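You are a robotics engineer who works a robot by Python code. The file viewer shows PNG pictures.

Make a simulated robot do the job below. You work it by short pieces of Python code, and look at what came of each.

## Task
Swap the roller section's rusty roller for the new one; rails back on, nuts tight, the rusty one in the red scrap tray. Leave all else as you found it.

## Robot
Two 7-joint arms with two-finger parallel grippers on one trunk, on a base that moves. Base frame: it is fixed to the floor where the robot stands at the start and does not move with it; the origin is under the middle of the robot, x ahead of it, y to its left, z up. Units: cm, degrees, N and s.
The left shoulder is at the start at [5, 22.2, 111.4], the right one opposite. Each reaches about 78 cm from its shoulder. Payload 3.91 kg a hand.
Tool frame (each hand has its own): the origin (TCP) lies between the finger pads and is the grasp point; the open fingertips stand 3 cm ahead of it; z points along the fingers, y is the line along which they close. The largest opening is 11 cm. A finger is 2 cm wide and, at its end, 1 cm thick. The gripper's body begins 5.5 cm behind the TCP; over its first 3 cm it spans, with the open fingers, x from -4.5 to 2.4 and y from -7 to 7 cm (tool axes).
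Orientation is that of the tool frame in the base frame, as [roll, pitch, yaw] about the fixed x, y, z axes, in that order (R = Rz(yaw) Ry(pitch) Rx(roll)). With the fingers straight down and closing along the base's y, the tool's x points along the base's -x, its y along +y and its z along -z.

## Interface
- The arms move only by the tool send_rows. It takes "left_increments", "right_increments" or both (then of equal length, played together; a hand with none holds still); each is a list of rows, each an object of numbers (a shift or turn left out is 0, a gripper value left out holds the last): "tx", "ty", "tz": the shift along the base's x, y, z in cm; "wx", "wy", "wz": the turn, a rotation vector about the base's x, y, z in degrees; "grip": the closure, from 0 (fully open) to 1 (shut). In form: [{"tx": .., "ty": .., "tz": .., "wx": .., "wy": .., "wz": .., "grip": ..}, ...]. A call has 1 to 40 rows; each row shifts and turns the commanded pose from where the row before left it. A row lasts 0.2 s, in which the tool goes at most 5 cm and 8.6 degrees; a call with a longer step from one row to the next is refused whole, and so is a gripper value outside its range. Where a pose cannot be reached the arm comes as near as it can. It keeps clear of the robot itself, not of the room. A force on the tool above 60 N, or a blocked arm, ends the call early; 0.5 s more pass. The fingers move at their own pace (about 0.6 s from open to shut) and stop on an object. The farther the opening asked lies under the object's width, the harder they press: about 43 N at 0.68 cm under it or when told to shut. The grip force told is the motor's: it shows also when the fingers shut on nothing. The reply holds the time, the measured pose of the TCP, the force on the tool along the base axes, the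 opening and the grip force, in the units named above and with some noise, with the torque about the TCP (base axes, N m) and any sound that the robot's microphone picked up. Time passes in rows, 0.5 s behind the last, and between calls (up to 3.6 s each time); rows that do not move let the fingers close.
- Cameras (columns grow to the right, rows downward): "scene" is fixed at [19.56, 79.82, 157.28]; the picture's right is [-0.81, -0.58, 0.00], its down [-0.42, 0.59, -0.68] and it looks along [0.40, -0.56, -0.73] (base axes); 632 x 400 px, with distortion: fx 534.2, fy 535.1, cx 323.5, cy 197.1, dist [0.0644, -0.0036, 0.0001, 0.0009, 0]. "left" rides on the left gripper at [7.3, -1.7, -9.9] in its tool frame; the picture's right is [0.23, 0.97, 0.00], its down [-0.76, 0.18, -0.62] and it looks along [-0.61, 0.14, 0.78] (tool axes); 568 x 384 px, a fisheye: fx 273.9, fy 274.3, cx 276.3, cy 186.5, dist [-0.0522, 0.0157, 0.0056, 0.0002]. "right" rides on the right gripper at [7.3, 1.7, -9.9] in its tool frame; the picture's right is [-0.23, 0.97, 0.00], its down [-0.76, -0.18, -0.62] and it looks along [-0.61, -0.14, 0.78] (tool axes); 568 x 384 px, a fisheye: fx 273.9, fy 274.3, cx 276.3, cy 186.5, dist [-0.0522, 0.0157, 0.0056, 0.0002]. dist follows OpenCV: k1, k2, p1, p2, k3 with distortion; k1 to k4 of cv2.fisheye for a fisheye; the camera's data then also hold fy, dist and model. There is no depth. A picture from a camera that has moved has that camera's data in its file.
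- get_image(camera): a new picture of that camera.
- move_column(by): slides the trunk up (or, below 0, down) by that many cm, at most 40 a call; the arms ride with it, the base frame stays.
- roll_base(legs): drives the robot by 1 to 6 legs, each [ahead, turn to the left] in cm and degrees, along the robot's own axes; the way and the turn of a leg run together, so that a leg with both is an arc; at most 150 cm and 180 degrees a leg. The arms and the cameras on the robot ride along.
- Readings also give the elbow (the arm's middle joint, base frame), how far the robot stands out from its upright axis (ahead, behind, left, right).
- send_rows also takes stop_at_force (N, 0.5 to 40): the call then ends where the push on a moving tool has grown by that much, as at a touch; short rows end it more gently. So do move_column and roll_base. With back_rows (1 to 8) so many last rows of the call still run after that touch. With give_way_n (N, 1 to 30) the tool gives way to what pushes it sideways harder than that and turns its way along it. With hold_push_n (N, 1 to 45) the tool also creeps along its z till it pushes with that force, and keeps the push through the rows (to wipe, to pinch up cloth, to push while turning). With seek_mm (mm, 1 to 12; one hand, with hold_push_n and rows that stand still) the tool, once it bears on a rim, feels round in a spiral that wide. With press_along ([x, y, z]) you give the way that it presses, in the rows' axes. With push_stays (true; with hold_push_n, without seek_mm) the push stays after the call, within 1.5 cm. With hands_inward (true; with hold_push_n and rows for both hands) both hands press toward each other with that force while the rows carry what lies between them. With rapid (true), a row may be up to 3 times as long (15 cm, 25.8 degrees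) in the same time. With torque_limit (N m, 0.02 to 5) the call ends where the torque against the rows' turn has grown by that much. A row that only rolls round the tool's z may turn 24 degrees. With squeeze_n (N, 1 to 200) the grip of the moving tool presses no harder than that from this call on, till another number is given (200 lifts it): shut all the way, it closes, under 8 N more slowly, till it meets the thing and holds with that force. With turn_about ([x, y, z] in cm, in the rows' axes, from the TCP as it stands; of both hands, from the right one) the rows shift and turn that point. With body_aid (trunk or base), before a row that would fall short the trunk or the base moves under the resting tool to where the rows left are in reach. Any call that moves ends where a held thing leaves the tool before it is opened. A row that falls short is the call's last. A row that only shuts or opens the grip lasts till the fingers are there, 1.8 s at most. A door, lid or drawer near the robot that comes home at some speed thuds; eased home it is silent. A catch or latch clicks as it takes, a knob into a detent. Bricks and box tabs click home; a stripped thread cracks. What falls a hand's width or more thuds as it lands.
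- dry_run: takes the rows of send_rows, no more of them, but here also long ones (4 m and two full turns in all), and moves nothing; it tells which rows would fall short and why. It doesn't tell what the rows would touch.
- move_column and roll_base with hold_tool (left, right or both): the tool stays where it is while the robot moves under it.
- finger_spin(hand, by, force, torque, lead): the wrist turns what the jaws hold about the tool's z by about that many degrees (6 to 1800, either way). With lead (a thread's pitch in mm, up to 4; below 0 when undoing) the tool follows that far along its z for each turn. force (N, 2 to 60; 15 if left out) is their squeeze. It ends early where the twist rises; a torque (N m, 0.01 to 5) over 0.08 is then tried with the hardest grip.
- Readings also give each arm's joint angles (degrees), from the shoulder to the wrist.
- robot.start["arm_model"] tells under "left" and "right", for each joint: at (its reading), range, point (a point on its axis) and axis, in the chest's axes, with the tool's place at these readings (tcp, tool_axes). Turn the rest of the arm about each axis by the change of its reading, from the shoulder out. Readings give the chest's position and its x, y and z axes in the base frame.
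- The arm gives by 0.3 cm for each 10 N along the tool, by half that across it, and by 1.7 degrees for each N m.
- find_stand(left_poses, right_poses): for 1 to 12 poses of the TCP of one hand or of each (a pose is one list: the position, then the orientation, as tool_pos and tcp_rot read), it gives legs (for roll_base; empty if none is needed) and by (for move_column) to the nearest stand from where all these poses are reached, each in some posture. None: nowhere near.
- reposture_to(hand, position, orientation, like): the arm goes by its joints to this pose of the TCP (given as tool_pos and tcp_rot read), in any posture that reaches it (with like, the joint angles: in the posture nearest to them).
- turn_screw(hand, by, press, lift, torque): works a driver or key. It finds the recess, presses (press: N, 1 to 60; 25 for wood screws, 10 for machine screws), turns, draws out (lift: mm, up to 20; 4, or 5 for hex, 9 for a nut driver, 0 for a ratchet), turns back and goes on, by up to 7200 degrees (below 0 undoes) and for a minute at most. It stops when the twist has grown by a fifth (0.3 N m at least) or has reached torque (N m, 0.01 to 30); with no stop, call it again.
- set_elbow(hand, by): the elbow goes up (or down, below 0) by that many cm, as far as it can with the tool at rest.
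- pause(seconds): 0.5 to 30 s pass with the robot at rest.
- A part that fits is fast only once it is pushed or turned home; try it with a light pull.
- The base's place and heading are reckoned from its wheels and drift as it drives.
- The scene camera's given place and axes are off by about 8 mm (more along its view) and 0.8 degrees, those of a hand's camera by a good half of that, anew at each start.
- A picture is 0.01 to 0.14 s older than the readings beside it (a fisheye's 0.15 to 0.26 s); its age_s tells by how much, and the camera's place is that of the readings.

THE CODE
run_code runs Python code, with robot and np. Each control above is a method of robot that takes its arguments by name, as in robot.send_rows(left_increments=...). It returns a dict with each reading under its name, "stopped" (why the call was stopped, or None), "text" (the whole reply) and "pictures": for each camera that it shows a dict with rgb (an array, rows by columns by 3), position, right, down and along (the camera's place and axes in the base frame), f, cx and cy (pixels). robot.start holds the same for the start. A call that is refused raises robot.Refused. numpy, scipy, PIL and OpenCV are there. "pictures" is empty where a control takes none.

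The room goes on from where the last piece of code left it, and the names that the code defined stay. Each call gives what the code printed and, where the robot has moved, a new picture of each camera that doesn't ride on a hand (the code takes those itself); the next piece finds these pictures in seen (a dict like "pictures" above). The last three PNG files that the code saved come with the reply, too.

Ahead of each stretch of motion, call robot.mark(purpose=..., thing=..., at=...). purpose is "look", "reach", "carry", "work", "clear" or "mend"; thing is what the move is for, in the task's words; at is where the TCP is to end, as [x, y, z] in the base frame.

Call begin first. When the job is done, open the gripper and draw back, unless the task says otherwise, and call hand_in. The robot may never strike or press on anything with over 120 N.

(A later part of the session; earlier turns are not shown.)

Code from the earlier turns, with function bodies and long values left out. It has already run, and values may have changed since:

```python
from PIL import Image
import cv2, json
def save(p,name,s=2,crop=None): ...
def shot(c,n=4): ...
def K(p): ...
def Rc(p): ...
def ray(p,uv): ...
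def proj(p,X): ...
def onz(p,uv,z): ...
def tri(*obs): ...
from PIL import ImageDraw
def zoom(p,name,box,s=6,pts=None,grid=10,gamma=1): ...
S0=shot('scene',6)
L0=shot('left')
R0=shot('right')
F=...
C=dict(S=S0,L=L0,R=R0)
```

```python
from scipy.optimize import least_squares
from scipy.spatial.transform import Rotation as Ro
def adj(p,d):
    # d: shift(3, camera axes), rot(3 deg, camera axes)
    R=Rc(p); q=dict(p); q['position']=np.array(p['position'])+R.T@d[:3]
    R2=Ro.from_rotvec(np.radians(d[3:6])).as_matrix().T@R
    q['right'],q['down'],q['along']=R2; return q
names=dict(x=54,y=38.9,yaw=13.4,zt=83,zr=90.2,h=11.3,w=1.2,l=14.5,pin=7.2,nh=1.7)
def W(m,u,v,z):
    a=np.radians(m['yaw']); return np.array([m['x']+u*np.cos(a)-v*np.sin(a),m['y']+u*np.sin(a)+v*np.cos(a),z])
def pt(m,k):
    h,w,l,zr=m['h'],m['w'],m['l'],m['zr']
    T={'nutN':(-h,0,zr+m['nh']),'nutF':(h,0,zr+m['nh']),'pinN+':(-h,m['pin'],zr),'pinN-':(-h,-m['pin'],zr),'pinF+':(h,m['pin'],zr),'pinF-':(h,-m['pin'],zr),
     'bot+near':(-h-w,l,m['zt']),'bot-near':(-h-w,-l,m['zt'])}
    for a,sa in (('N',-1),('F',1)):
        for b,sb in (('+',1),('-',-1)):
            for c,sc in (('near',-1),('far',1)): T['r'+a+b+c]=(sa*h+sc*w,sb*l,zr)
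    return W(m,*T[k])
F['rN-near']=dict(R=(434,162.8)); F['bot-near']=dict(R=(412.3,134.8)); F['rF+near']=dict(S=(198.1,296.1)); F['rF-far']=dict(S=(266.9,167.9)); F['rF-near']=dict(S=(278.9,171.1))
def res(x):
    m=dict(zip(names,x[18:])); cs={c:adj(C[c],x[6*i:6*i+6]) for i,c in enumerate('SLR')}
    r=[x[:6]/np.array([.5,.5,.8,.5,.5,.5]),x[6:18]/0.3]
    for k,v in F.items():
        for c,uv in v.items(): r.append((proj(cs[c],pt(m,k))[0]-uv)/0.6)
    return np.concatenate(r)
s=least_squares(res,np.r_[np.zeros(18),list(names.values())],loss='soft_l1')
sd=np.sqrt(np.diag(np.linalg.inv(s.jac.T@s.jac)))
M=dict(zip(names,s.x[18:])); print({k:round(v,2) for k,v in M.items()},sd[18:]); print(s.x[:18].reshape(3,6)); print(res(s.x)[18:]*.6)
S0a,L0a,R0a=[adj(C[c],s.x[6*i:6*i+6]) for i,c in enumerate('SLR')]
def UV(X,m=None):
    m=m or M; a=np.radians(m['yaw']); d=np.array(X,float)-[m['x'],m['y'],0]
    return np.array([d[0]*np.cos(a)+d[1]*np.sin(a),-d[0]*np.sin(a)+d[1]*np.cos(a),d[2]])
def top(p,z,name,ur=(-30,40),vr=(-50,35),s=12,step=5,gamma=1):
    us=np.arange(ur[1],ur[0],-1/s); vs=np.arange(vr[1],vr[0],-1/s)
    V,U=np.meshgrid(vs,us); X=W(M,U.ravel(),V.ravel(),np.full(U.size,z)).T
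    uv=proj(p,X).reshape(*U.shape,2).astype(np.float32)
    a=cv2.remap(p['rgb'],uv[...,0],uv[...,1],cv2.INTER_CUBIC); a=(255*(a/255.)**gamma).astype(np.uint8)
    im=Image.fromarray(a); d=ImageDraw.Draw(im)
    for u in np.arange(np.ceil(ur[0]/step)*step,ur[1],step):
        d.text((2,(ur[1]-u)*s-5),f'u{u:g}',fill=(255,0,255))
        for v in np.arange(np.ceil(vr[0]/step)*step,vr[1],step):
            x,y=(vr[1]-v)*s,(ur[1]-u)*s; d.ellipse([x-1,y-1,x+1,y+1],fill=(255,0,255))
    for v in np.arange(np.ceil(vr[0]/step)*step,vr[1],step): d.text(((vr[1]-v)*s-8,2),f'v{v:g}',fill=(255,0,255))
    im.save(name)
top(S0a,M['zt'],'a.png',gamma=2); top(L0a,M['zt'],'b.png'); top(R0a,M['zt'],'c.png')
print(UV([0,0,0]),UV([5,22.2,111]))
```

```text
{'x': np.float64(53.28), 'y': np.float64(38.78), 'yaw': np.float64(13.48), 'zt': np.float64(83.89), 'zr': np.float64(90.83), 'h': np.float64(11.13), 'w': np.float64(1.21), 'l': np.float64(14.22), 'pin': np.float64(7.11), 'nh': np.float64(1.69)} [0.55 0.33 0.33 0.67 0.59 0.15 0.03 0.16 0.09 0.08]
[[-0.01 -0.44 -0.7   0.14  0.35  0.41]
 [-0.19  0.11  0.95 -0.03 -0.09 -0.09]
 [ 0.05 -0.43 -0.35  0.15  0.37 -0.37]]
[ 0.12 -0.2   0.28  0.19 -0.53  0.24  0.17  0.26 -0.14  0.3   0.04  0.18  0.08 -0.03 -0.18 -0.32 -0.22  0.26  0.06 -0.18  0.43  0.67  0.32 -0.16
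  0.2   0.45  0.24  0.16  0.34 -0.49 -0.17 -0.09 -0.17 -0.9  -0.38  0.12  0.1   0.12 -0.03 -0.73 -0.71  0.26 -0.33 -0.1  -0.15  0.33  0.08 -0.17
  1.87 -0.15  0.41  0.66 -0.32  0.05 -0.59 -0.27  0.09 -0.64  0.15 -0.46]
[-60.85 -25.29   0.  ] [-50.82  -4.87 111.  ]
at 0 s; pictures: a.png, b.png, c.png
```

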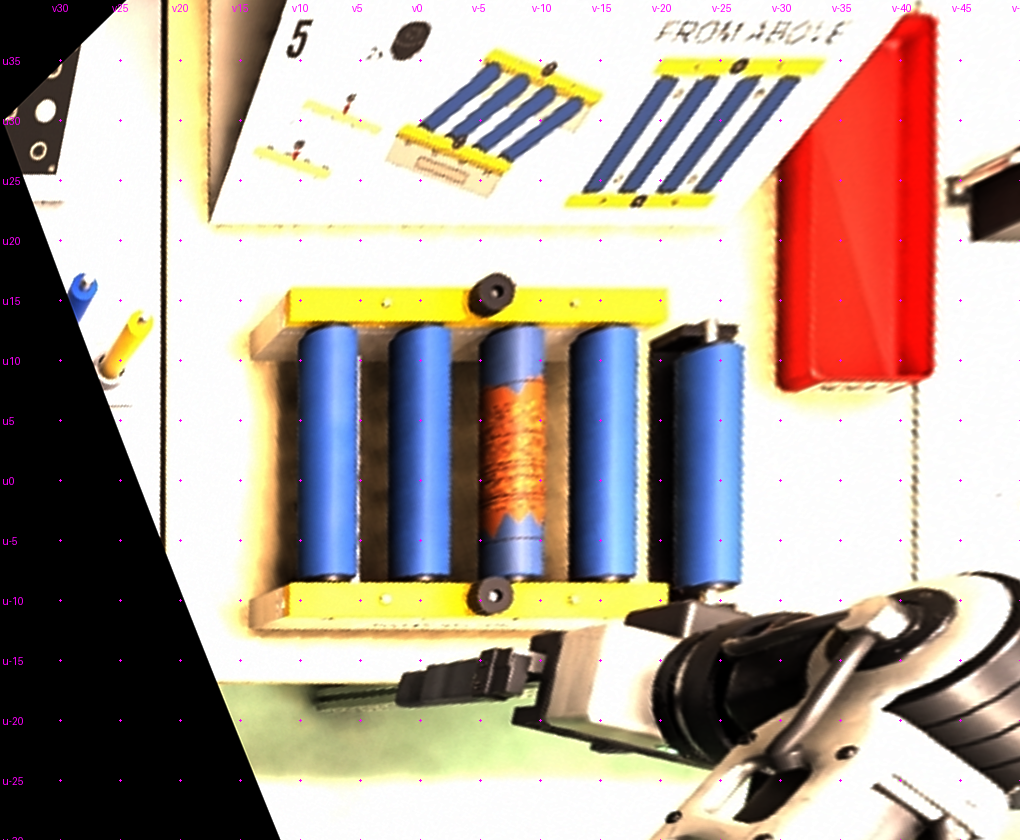

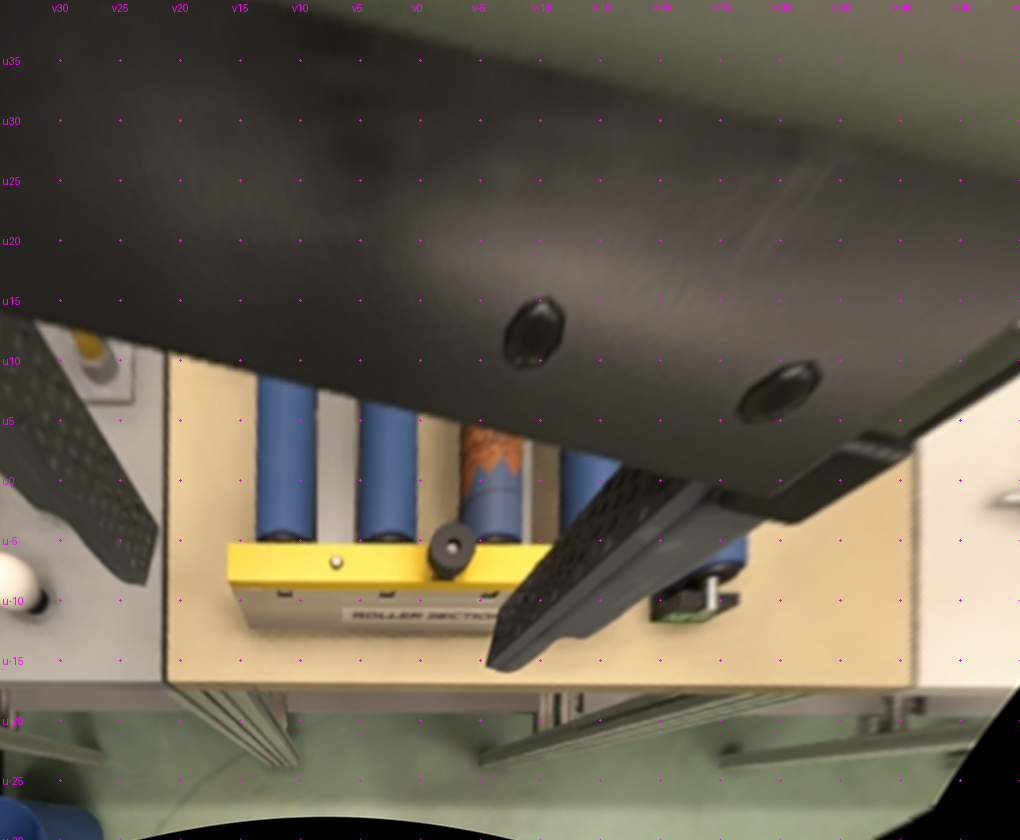

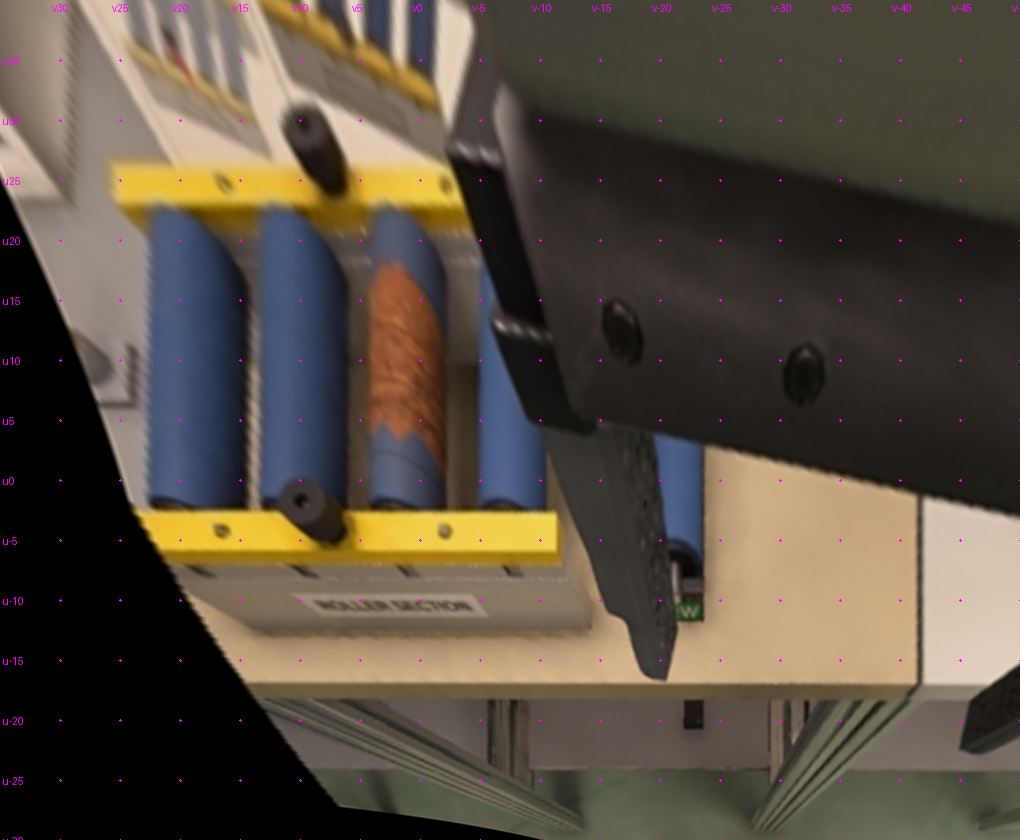

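```python
th=np.radians(np.arange(0,360,5))
pts=np.vstack([proj(S0a,np.c_[29.3*np.cos(th),29.3*np.sin(th),np.full(len(th),z)]) for z in (0,25)])
zoom(S0,'a.png',(330,150,632,400),4,pts=pts,gamma=2.5,grid=20)
zoom(R0,'b.png',(0,0,568,384),2,pts=proj(R0a,np.c_[29.3*np.cos(th),29.3*np.sin(th),np.full(len(th),0)]),grid=20)
for n,p,uv in [('leg R1',R0a,(262,59)),('leg R2',R0a,(388,14)),('leg L1',L0a,(175,43)),('legL2',L0a,(308,34)),('legS',S0a,(392,352))]: print(n,UV(onz(p,uv,0)))
def onv(p,uv,v):
    o,d=ray(p,uv); a=UV(o); b=UV(o+d)-a; return a+b*(v-a[1])/b[1]
def onu(p,uv,u):
    o,d=ray(p,uv); a=UV(o); b=UV(o+d)-a; return a+b*(u-a[0])/b[0]
print('card',UV(onz(S0a,(129,315),M['zt'])),UV(onz(S0a,(254,145),M['zt'])),onv(S0a,(163,12),-26),onv(S0a,(0,194),17.5))
def pose(u,v,z,yaw=0): return list(W(M,u,v,z))+[180,0,180+M['yaw']+yaw]
print(robot.find_stand(left_poses=[pose(-11,0,94),pose(11,0,94),pose(17,-5,87,90),pose(-1,18,87),pose(19,-35,88),pose(0,-21,90)]))
```

```text
leg R1 [-15.64 -39.54   0.  ]
leg R2 [-14.39  18.36   0.  ]
leg L1 [-14.09 -36.89   0.  ]
legL2 [-14.76  20.34   0.  ]
legS [-13.57 -35.81   0.  ]
card [21.48 17.62 83.89] [ 21.48 -25.74  83.89] [ 36.92 -26.   110.14] [ 34.48  17.5  106.2 ]
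{'stopped': None, 'text': 'legs: [[15.0, 0.0], [0.0, -30.0]]\nby: 0.0', 'legs': [[15.0, 0.0], [0.0, -30.0]], 'by': 0.0, 'pictures': {}}
at 0 s; pictures: scene, a.png, b.png
```

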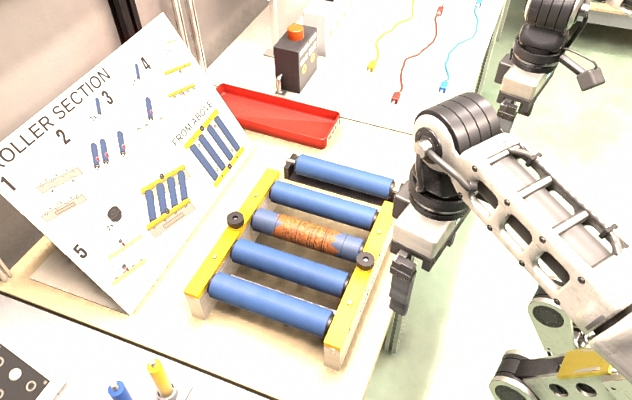

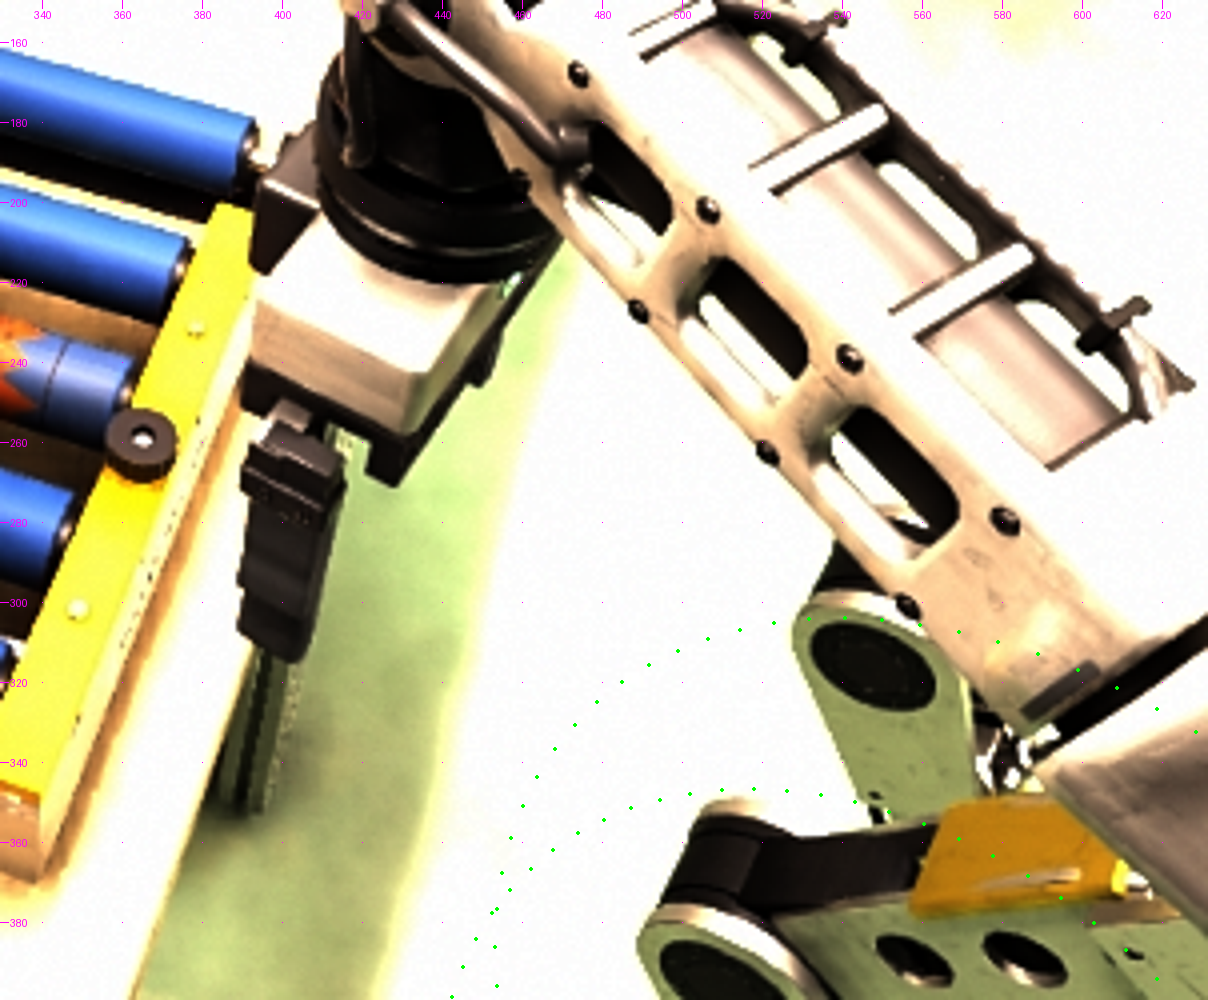

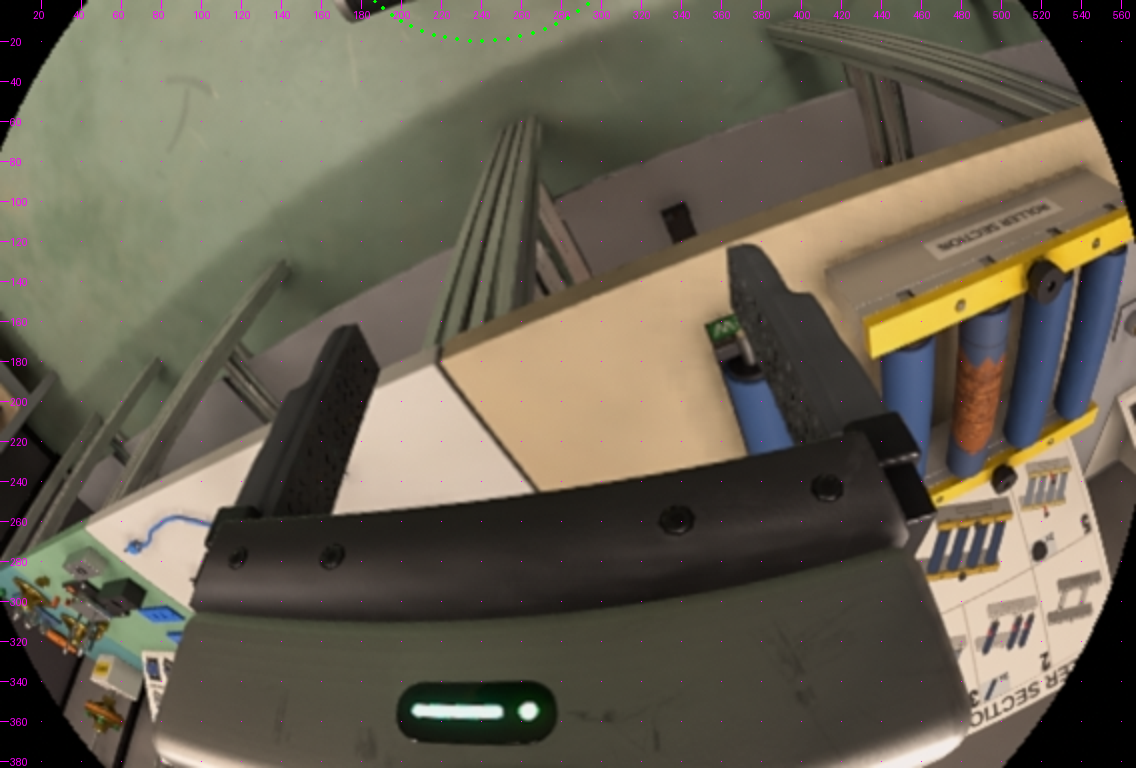

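```python
robot.mark(purpose='reach',thing='roller section',at=[float(x) for x in W(M,-0.2,-14.9,107.7)])
r=robot.roll_base(legs=[[12,-22]])
print(r['text'])
print(UV(r['left_tool_pos']),UV(r['right_tool_pos']),UV(r['left_elbow']))
L1=shot('left');R1=shot('right');S1=shot('scene')
save(L1,'a.png',2.5);save(R1,'b.png',2.5)
```

```text
time_s: 1.9
left_tool_pos: [56.38, 24.36, 107.82]
left_tcp_rot: [179.9, 0.0, 158.0]
left_ft_force: [-0.3, 0.1, 0.5]
left_ft_torque: [-0.02, -0.01, -0.03]
left_grip_width: 10.96
left_grip_force: 0.1
left_joint angles: [13.3, 107.6, 5.0, 111.6, 113.2, -100.3, 22.4]
left_elbow: [34.93, 42.97, 120.92]
right_tool_pos: [44.95, -9.63, 104.18]
right_tcp_rot: [179.9, 0.0, 157.9]
right_ft_force: [-0.1, 0.2, -0.4]
right_ft_torque: [0.0, -0.01, 0.0]
right_grip_width: 11.0
right_grip_force: 0.0
right_joint angles: [99.5, 4.3, -77.0, 97.4, -78.6, 102.1, -84.6]
right_elbow: [35.21, -36.07, 116.89]
trunk travel left (down, up): [-35.6, 12.6]
robot x, y, heading: [11.56, -2.31, -22.0]
stands out: [40.1, 29.3, 57.3, 29.3]
chest position: [11.68, -2.2, 111.39]
chest axes: [[0.927, -0.3751, 0.0001], [0.3751, 0.927, 0.0], [-0.0001, 0.0, 1.0]]
[ -0.35 -14.74 107.82] [-19.38 -45.13 104.18] [-16.87   8.35 120.92]
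at 2 s; pictures: scene, a.png, b.png
```

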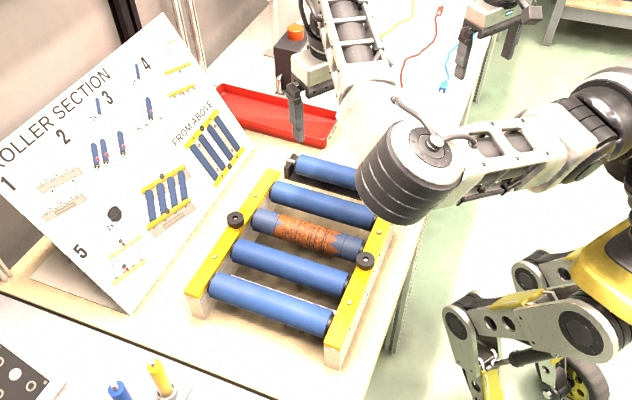

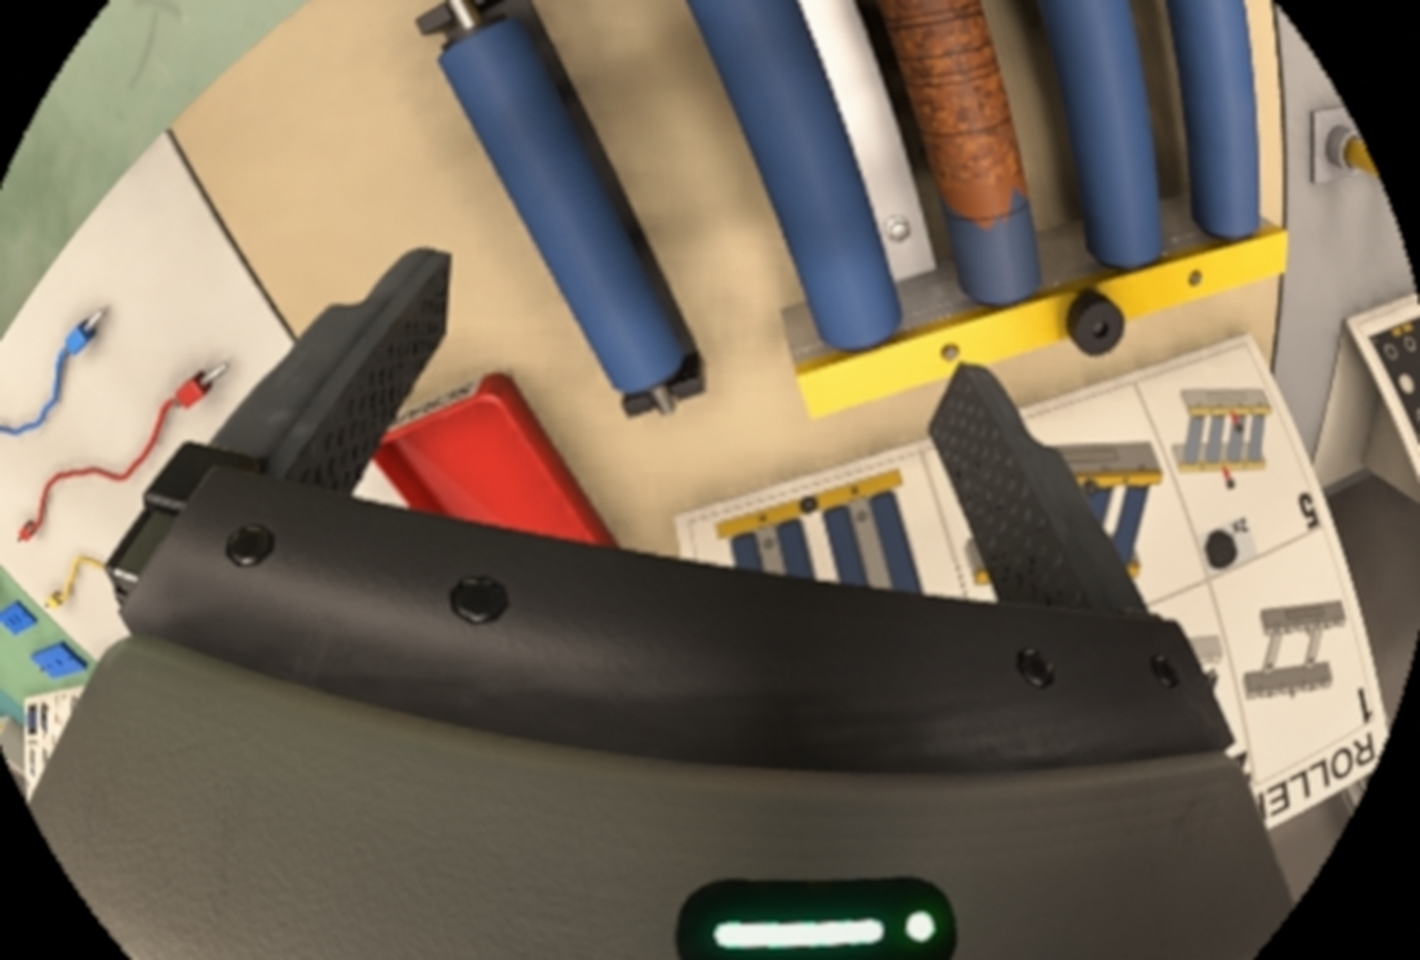

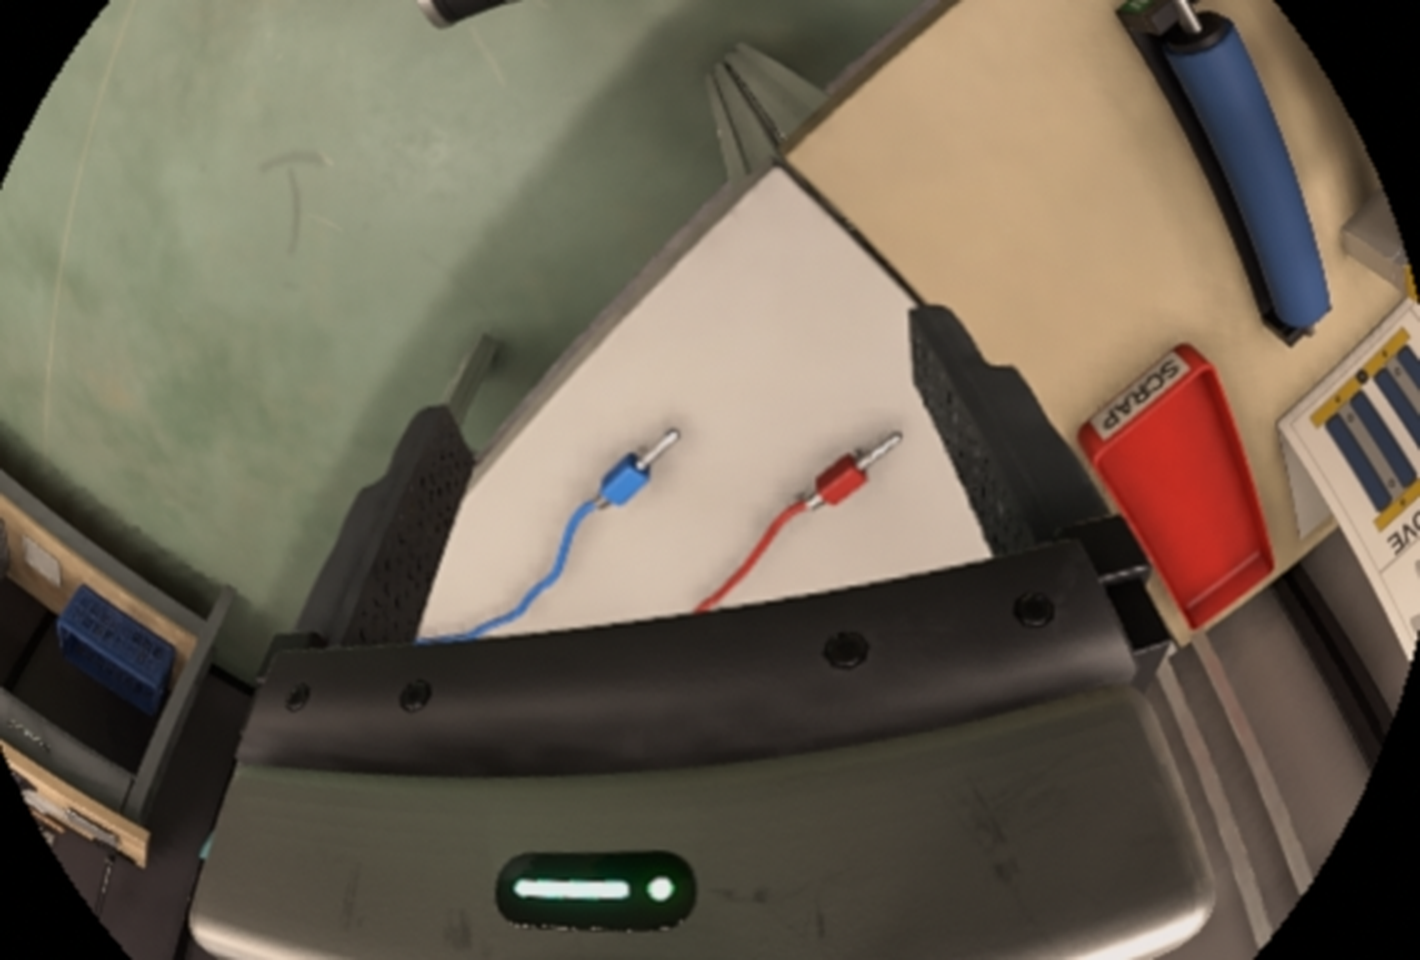

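```python
r=robot.get_image(camera='left'); print(r.keys())
def Rt(rot): return Ro.from_euler('xyz',rot,degrees=True).as_matrix()
# nominal camera in tool frame
ct=dict(position=np.array([7.3,-1.7,-9.9]),right=np.array([.228,.974,0]),down=np.array([-.761,.178,-.624]),along=np.array([-.607,.142,.782]),f=273.9,fy=274.3,cx=276.3,cy=186.5,dist=L1['dist'],model='fisheye')
fp=[[x,y,z] for x in(-1,0,1) for y in(-5.48,5.48) for z in (3,0,-3)]
zoom(L1,'a.png',(80,80,220,220),7,pts=proj(ct,fp),gamma=.6)
zoom(L1,'b.png',(340,120,480,260),7,pts=proj(ct,fp),gamma=.6)
zoom(L1,'c.png',(300,60,530,190),6,pts=proj(L1,[pt(M,k) for k in F if 'F' in k]))
```

```text
dict_keys(['stopped', 'text', 'taken', 'pictures'])
at 2 s; pictures: a.png, b.png, c.png
```

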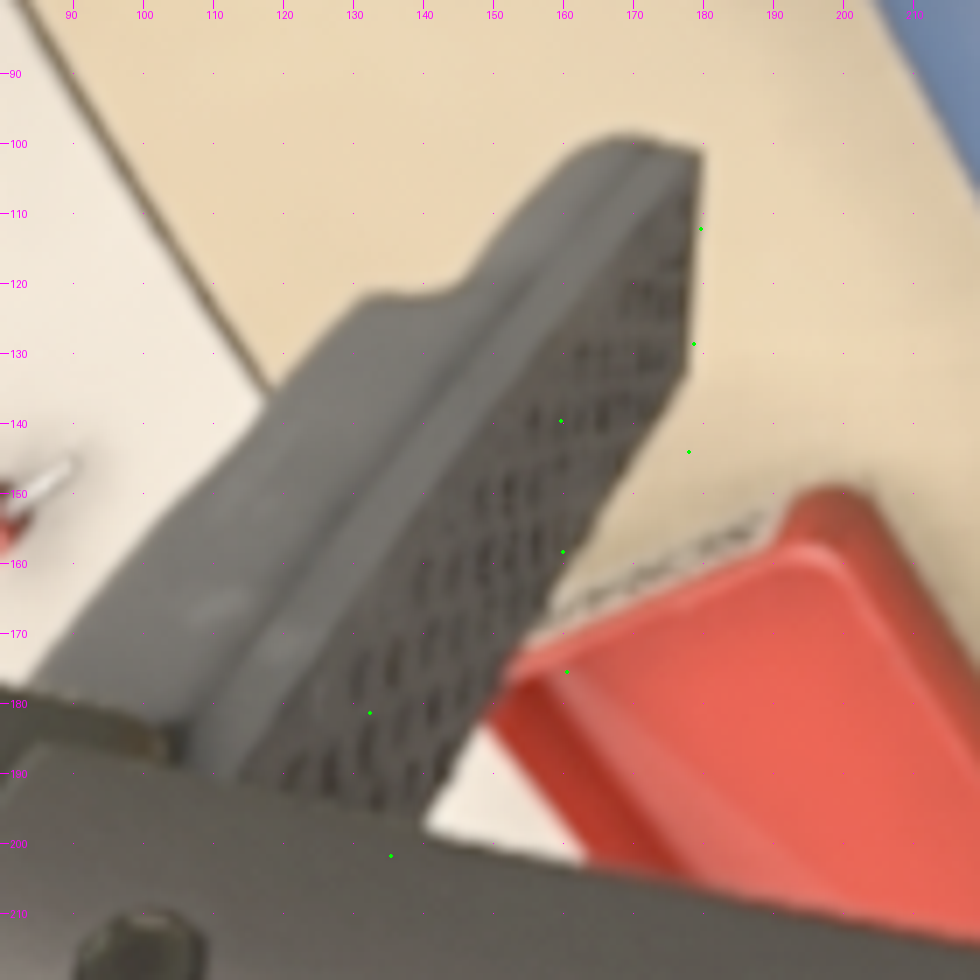

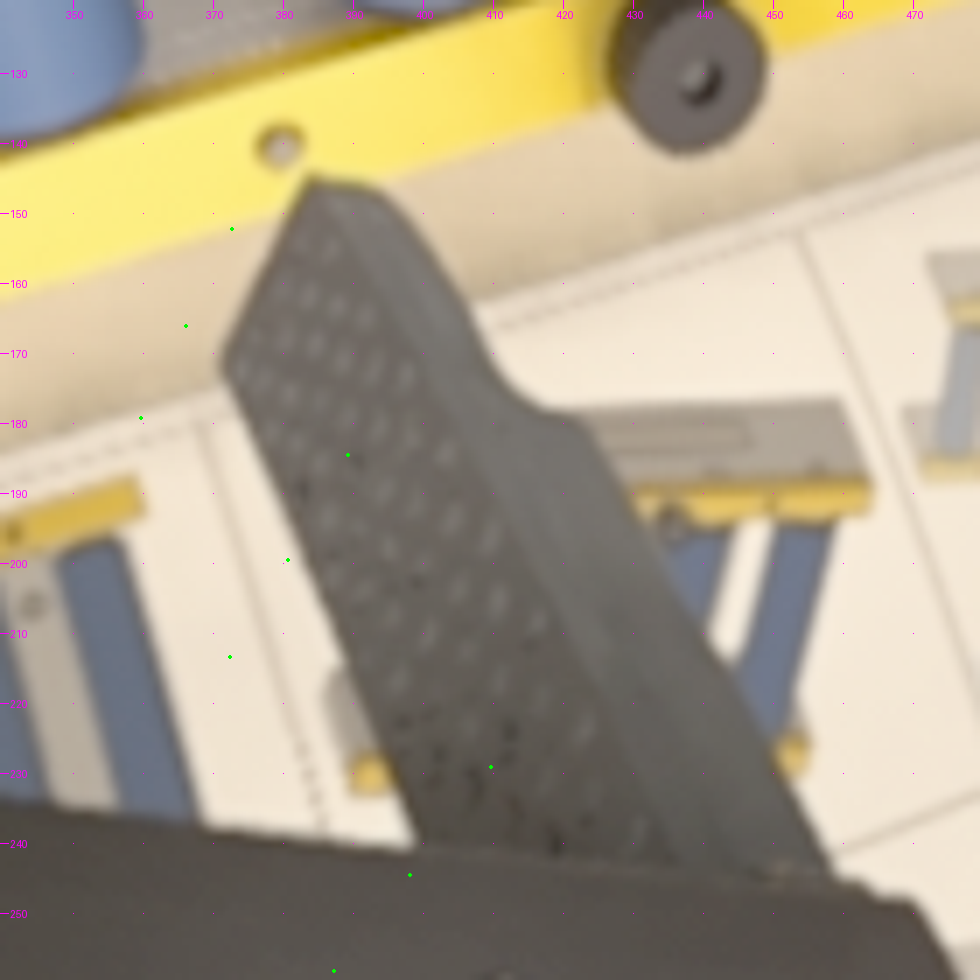

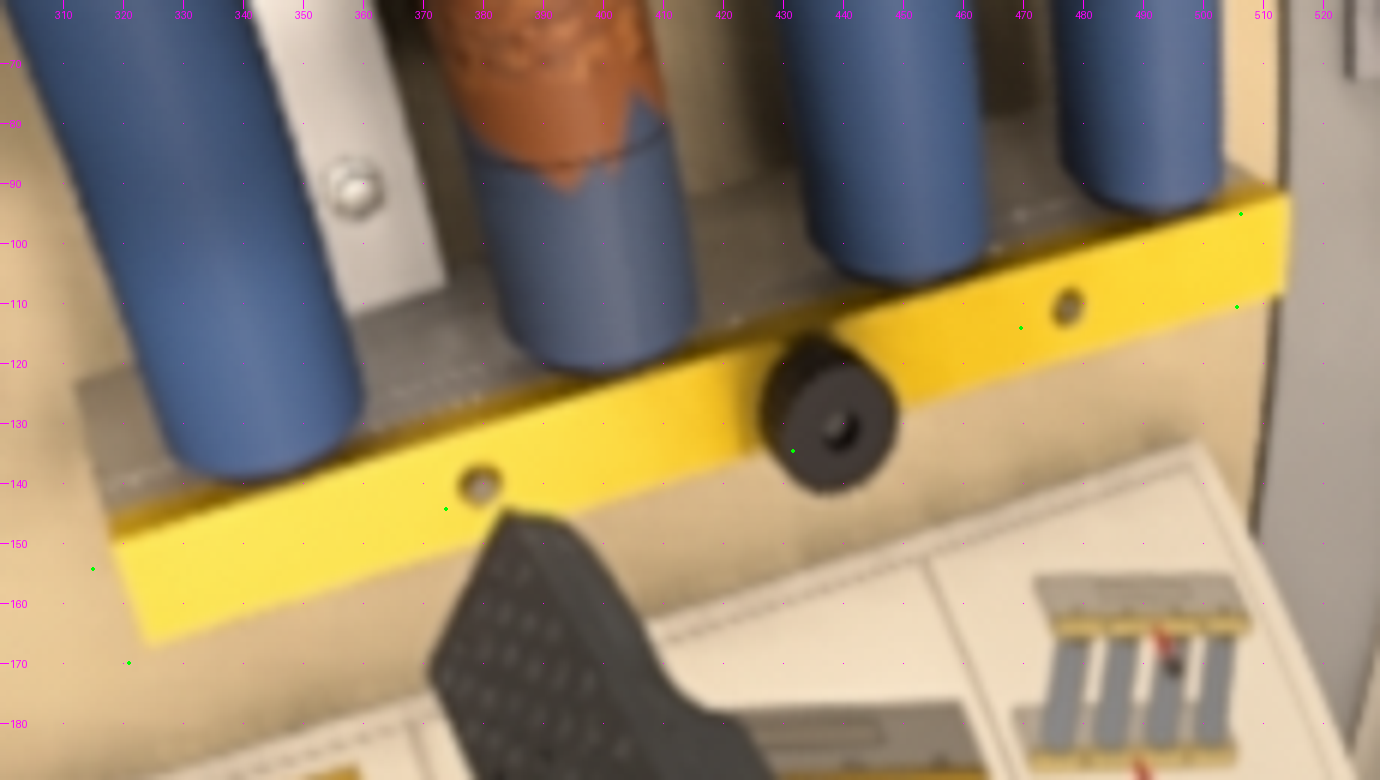

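```python
OBS=[] # (cam letter, picture, pre-drive?, {feature:uv})
for c in 'SLR': OBS.append((c,C[c],c!='S',{k:v[c] for k,v in F.items() if c in v}))
OBS.append(('L',L1,False,{'rF-near':(318.6,150.2),'rF-far':(324.5,167.2),'pinF-':(379.4,140.2),'pinF+':(477.4,110.6),'nutF':(439.6,130.9),'rF+near':(514.6,91.4),'rF+far':(513.4,108.3)}))
FT=[((1,-5.48),(179.8,101.2)),((-1,-5.48),(178,133)),((1,5.48),(383.7,144.5)),((-1,5.48),(371,171.5))]
def shiftp(p,b):
    R=Ro.from_euler('z',b[2],degrees=True).as_matrix(); q=dict(p)
    q['position']=R@p['position']+[b[0],b[1],0]
    for k in('right','down','along'): q[k]=R@p[k]
    return q
EXTRA=[]
def res(x,verbose=False):
    m=dict(zip(names,x[23:])); D={c:x[6*i:6*i+6] for i,c in enumerate('SLR')}
    r=[x[:6]/np.array([.6,.6,.9,.6,.6,.6]),x[6:18]/0.45,x[18:21]/[.3,.3,.5],[(x[21]-1)/.05,(x[22]-3)/.05]]
    for c,p,pre,fs in OBS:
        q=adj(shiftp(p,x[18:21]) if pre else p,D[c])
        e=proj(q,[pt(m,k) for k in fs])-np.array(list(fs.values()))
        if verbose: print(c,{k:tuple(float(t) for t in v.round(1)) for k,v in zip(fs,e)})
        r.append(e.ravel()/0.6)
    e=proj(adj(ct,D['L']),[[a[0]*x[21],a[1],x[22]] for a,_ in FT])-np.array([b for _,b in FT])
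    if verbose: print('tips',e.ravel())
    r.append(e.ravel()/0.5)
    for f in EXTRA: r.append(np.atleast_1d(f(m)))
    return np.concatenate(r)
X0=np.r_[np.zeros(21),1,3,list(names.values())]
def BA(verbose=True):
    global M,DL,DS,DR,X0
    s=least_squares(res,X0); X0=s.x
    sd=np.sqrt(np.diag(np.linalg.inv(s.jac.T@s.jac)))
    M=dict(zip(names,s.x[23:])); DS,DL,DR=s.x[:18].reshape(3,6)
    res(s.x,verbose); print({k:round(float(v),2) for k,v in M.items()},sd[23:]); print(s.x[:18].reshape(3,6),s.x[18:23])
# exact nominal mount from readings
Rr=Rt([179.9,0,158.0]); print(Rr.T@(L1['position']-[56.38,24.36,107.82]),(Rc(L1)@Rr).round(4).tolist())
BA()
```

```text
[ 7.22 -1.73 -9.89] [[0.2258, 0.9742, 0.0022], [-0.7605, 0.1777, -0.6245], [-0.6088, 0.1393, 0.781]]
S {'nutN': (0.1, -0.3), 'nutF': (0.2, 0.2), 'pinN+': (-0.0, 0.3), 'pinN-': (-0.2, 0.3), 'pinF+': (0.5, 0.8), 'pinF-': (0.3, 0.5), 'rN+near': (0.4, -0.5), 'rN+far': (-0.2, -0.9), 'rN-far': (0.0, 0.2), 'rF+far': (-0.7, 0.2), 'bot+near': (-0.1, 0.5), 'rF+near': (-0.5, -0.3), 'rF-far': (0.1, -0.6), 'rF-near': (0.2, -0.4)}
L {'nutN': (-0.2, 0.1), 'pinN+': (0.0, -0.1), 'rN+near': (0.0, 0.0), 'rN+far': (-0.2, 0.4), 'bot+near': (0.4, -0.5)}
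R {'nutN': (-0.6, 0.3), 'nutF': (-0.1, 0.4), 'pinN+': (-0.4, -0.4), 'pinN-': (-0.0, -0.1), 'pinF+': (0.2, -0.2), 'pinF-': (0.2, 0.3), 'rN-far': (0.1, -0.6), 'rF+far': (-0.6, -0.1), 'bot+near': (1.2, -0.2), 'rN-near': (0.5, 0.6), 'bot-near': (-0.5, -0.0)}
L {'rF-near': (0.1, 0.1), 'rF-far': (0.3, -0.3), 'pinF-': (0.2, 0.2), 'pinF+': (-0.0, -0.0), 'nutF': (-0.4, 0.1), 'rF+near': (-0.4, 0.2), 'rF+far': (0.0, -0.5)}
tips [ 0.07 -0.22 -0.    0.09  0.13  0.15 -0.25  0.04]
{'x': 53.2, 'y': 38.54, 'yaw': 13.25, 'zt': 84.28, 'zr': 91.24, 'h': 11.07, 'w': 1.21, 'l': 14.14, 'pin': 7.09, 'nh': 1.71} [0.12 0.14 0.19 0.31 0.24 0.09 0.02 0.12 0.06 0.06]
[[-0.08 -0.76 -0.45  0.16  0.53  0.55]
 [-0.21  0.34  0.98 -0.13 -0.5  -0.12]
 [ 0.01 -0.16 -0.51  0.32  0.32 -0.12]] [-0.08 -0.02  0.06  0.94  3.  ]
at 2 s; pictures: none, as the robot has not moved
```

```python
ST={'pos':np.array([56.38,24.36,107.82]),'R':Rt([180,0,158.0]),'grip':0.}
def Rw(yaw,tilt=0): return Rt([180,0,180+YAW+yaw])
YAW=13.3
def upd(r,show=True,keep=False):
    global last; last=r
    if not keep: ST['pos']=np.array(r['left_tool_pos']); ST['R']=Rt(r['left_tcp_rot'])
    if show:
        a=np.radians(M['yaw']); f=r['left_ft_force']; fu=[f[0]*np.cos(a)+f[1]*np.sin(a),-f[0]*np.sin(a)+f[1]*np.cos(a),f[2]]
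        print('t',r['time_s'],'uvz',UV(r['left_tool_pos']),'cmd',UV(ST['pos']),'rot',r['left_tcp_rot'],'F',np.array(fu),'T',r['left_ft_torque'],'w',r['left_grip_width'],r['left_grip_force'],'\n   j',r['left_joint angles'],'elb',UV(r['left_elbow']),'stop',r['stopped'])
        ex=[l for l in r['text'].split('\n') if not l.startswith(('left_','right_','time_s','trunk','robot x','stands','chest'))]
        if ex: print('   ',ex)
def G(w): return float(np.clip(1-w/11,0,1))
def plan(wps,R=None,width=None,step=4.0,rstep=8.0,blend=3.0,rspan=(0,1),gspan=(0,1),p0=None,R0_=None,nmin=2):
    p0=ST['pos'] if p0 is None else p0; Ra=ST['R'] if R0_ is None else R0_
    P=[np.array(p0,float)]+[np.array(w,float) for w in wps]; Q=[P[0]]
    for i in range(1,len(P)-1):
        a,b,c=P[i-1],P[i],P[i+1]; la,lc=np.linalg.norm(a-b),np.linalg.norm(c-b)
        A=b+(a-b)/la*min(blend,la*.5); Cc=b+(c-b)/lc*min(blend,lc*.5)
        Q+=[(1-t)**2*A+2*t*(1-t)*b+t*t*Cc for t in np.linspace(0,1,9)]
    Q=np.array(Q+[P[-1]]); s=np.r_[0,np.cumsum(np.linalg.norm(np.diff(Q,axis=0),axis=1)+1e-9)]; s/=s[-1]
    rv=np.degrees(Ro.from_matrix(R@Ra.T).as_rotvec()) if R is not None else np.zeros(3)
    for n in range(nmin,200):
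        k=np.arange(n); w=np.minimum(1,np.minimum(k+.8,n-k-.2)/2.5); t=np.r_[0,np.cumsum(w)]/w.sum()
        X=np.array([np.interp(t,s,Q[:,i]) for i in range(3)]).T
        tr=np.clip((t-rspan[0])/(rspan[1]-rspan[0]),0,1)
        dX=np.diff(X,axis=0); dR=np.diff(tr)[:,None]*rv
        if np.linalg.norm(dX,axis=1).max()<=step and np.linalg.norm(dR,axis=1).max()<=rstep: break
    rows=[]
    for i in range(n):
        d=dict(zip(['tx','ty','tz','wx','wy','wz'],map(float,np.r_[dX[i],dR[i]])))
        if width is not None:
            tg=np.clip((t[i+1]-gspan[0])/(gspan[1]-gspan[0]),0,1)
            if tg>0: d['grip']=G(width)
        rows.append(d)
    return rows
def go(wps,R=None,width=None,opts={},dry=False,**kw):
    rows=plan(wps,R,width,**kw)
    if dry: print(len(rows),robot.dry_run(left_increments=rows)['text']); return
    r=robot.send_rows(left_increments=rows,**opts)
    if width is not None: ST['grip']=G(width)
    ok=r['stopped'] is None and not any(k in opts for k in('hold_push_n','give_way_n'))
    if ok:
        ST['pos']=np.array(wps[-1],float)
        if R is not None: ST['R']=R
    upd(r,keep=ok); return r
def mark(p,t,at): robot.mark(purpose=p,thing=t,at=[round(float(x),2) for x in at])
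def Lshot(n=5):
    p=shot('left',n); return p
A_=lambda p: adj(p,DL)
mark('reach','far nut',W(M,M['h'],0,95))
go([W(M,M['h'],0,101)],Rw(0),5,dry=True)
r=go([W(M,M['h'],0,101)],Rw(0),5); print(r['pictures'].keys())
L2=Lshot(); save(L2,'a.png',2.5)
zoom(L2,'b.png',(100,20,440,180),4,pts=proj(A_(L2),[pt(M,k) for k in F if 'F' in k]))
```

```text
7 every row is in reach
t 3.8 uvz [ 11.24   0.01 100.87] cmd [ 11.07   0.   101.  ] rot [-179.7, 0.1, -166.9] F [-0.88  0.21 -0.2 ] T [-0.02, 0.01, -0.03] w 5.02 0.0 
   j [19.2, 102.7, -18.0, 80.4, 101.7, -93.4, 21.9] elb [-16.16   8.95 117.77] stop None
    ["left joints allow a turn about the tool's z of: [190.0, -180.0]"]
dict_keys([])
at 4 s; pictures: scene, a.png, b.png
```

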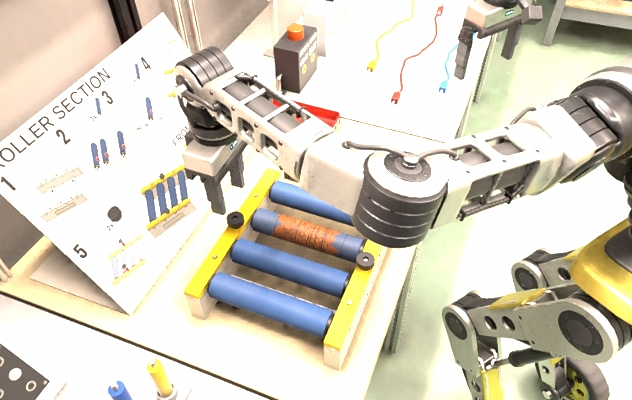

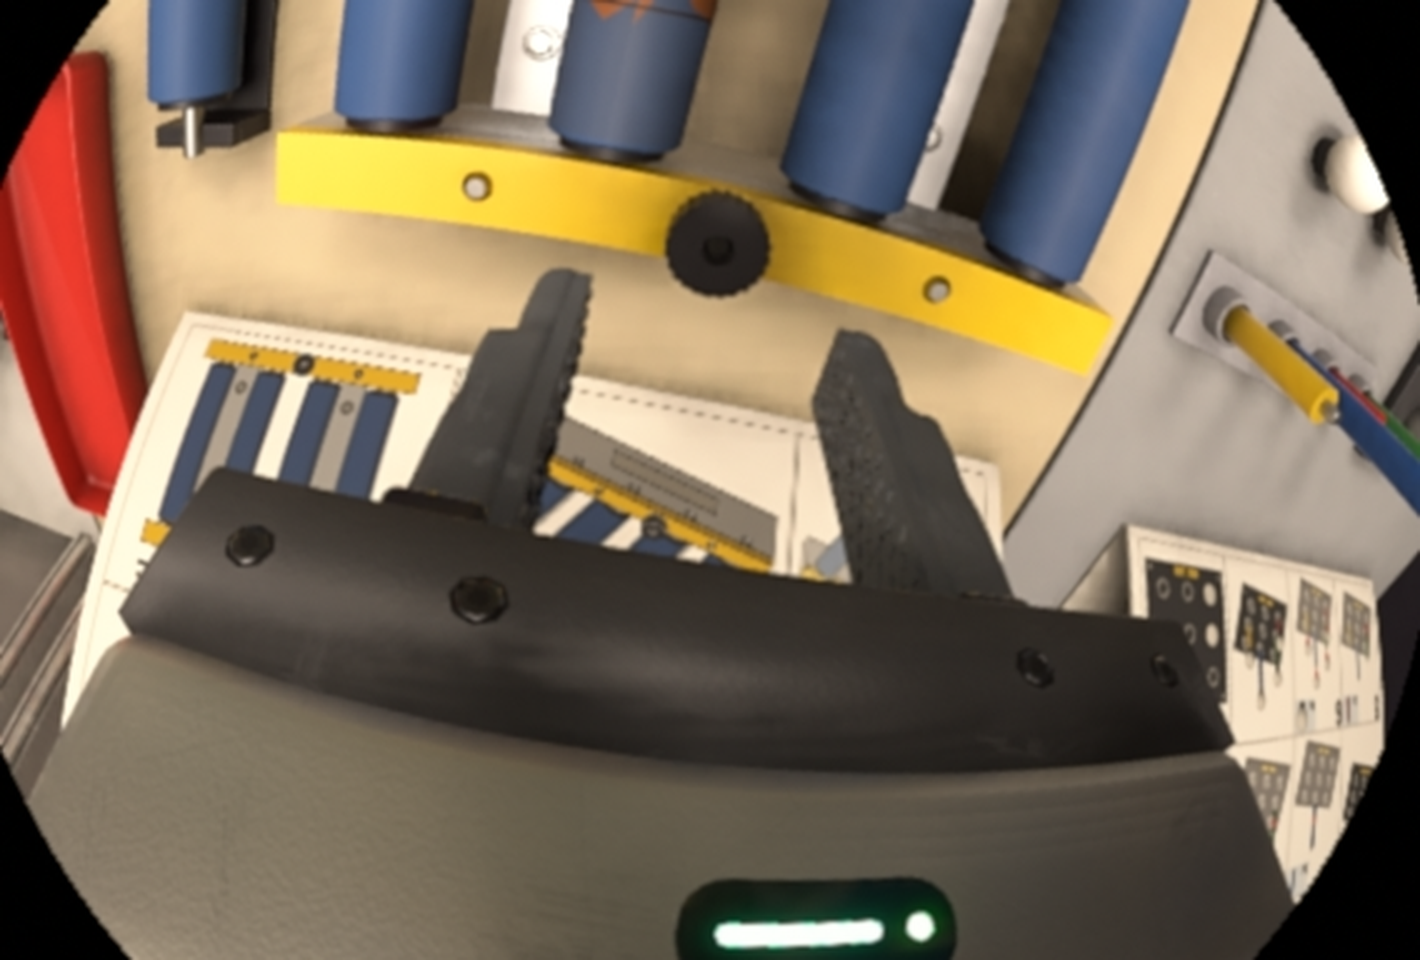

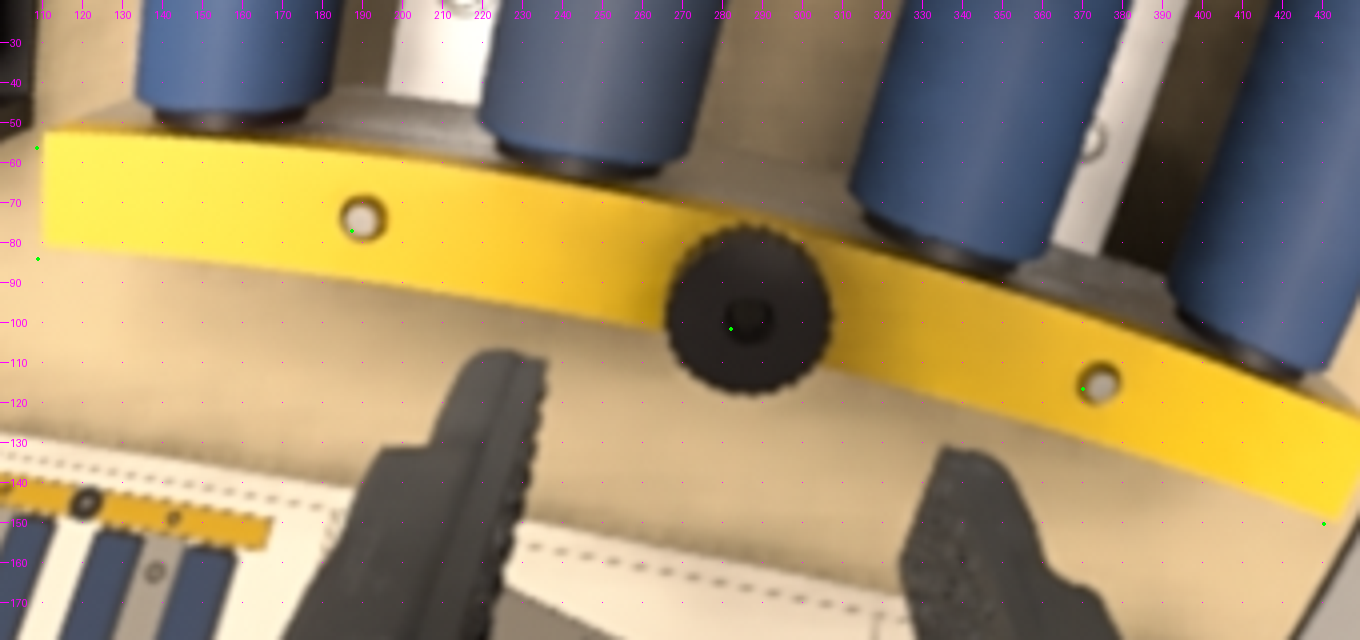

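```python
L2=Lshot(8)
fp=[[x*.94,y,3] for x in(-1,1) for y in(-2.51,2.51)]
zoom(L2,'a.png',(210,55,360,175),8,pts=np.vstack([proj(adj(ct,DL),fp),proj(A_(L2),[pt(M,k) for k in F if 'F' in k])]),gamma=.45)
zoom(L2,'b.png',(50,10,220,110),8)
zoom(L2,'c.png',(350,70,470,170),8)
print(Rt(last['left_tcp_rot']).T@(L2['position']-last['left_tool_pos']),(Rc(L2)@Rt(last['left_tcp_rot'])).round(4).tolist())
print(np.array([robot.get_image(camera='left')['pictures']['left']['position'] for i in range(5)]))
print(last['text'])
```

```text
[ 7.43 -1.73 -9.85] [[0.2278, 0.9737, -0.003], [-0.762, 0.1764, -0.6231], [-0.6062, 0.1442, 0.7821]]
[[ 57.27  37.8  110.72]
 [ 57.27  37.8  110.72]
 [ 57.27  37.8  110.72]
 [ 57.27  37.8  110.72]
 [ 57.27  37.8  110.72]]
time_s: 3.8
left_tool_pos: [64.14, 41.12, 100.87]
left_tcp_rot: [-179.7, 0.1, -166.9]
left_ft_force: [-0.9, 0.0, -0.2]
left_ft_torque: [-0.02, 0.01, -0.03]
left_grip_width: 5.02
left_grip_force: 0.0
left_joint angles: [19.2, 102.7, -18.0, 80.4, 101.7, -93.4, 21.9]
left_elbow: [35.42, 43.55, 117.77]
right_tool_pos: [44.97, -9.63, 104.19]
right_tcp_rot: [179.9, 0.0, 157.9]
right_ft_force: [-0.3, 0.0, -0.7]
right_ft_torque: [0.01, 0.01, 0.01]
right_grip_width: 11.0
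right_grip_force: 0.0
right_joint angles: [99.4, 4.3, -77.1, 97.4, -78.7, 102.0, -84.5]
right_elbow: [35.16, -36.07, 116.79]
left joints allow a turn about the tool's z of: [190.0, -180.0]
trunk travel left (down, up): [-35.6, 12.6]
robot x, y, heading: [11.59, -2.32, -22.0]
stands out: [40.1, 29.3, 65.9, 29.3]
chest position: [11.64, -2.28, 111.53]
chest axes: [[0.9269, -0.3754, 0.0], [0.3754, 0.9269, 0.0], [0.0, 0.0, 1.0]]
at 4 s; pictures: a.png, b.png, c.png
```

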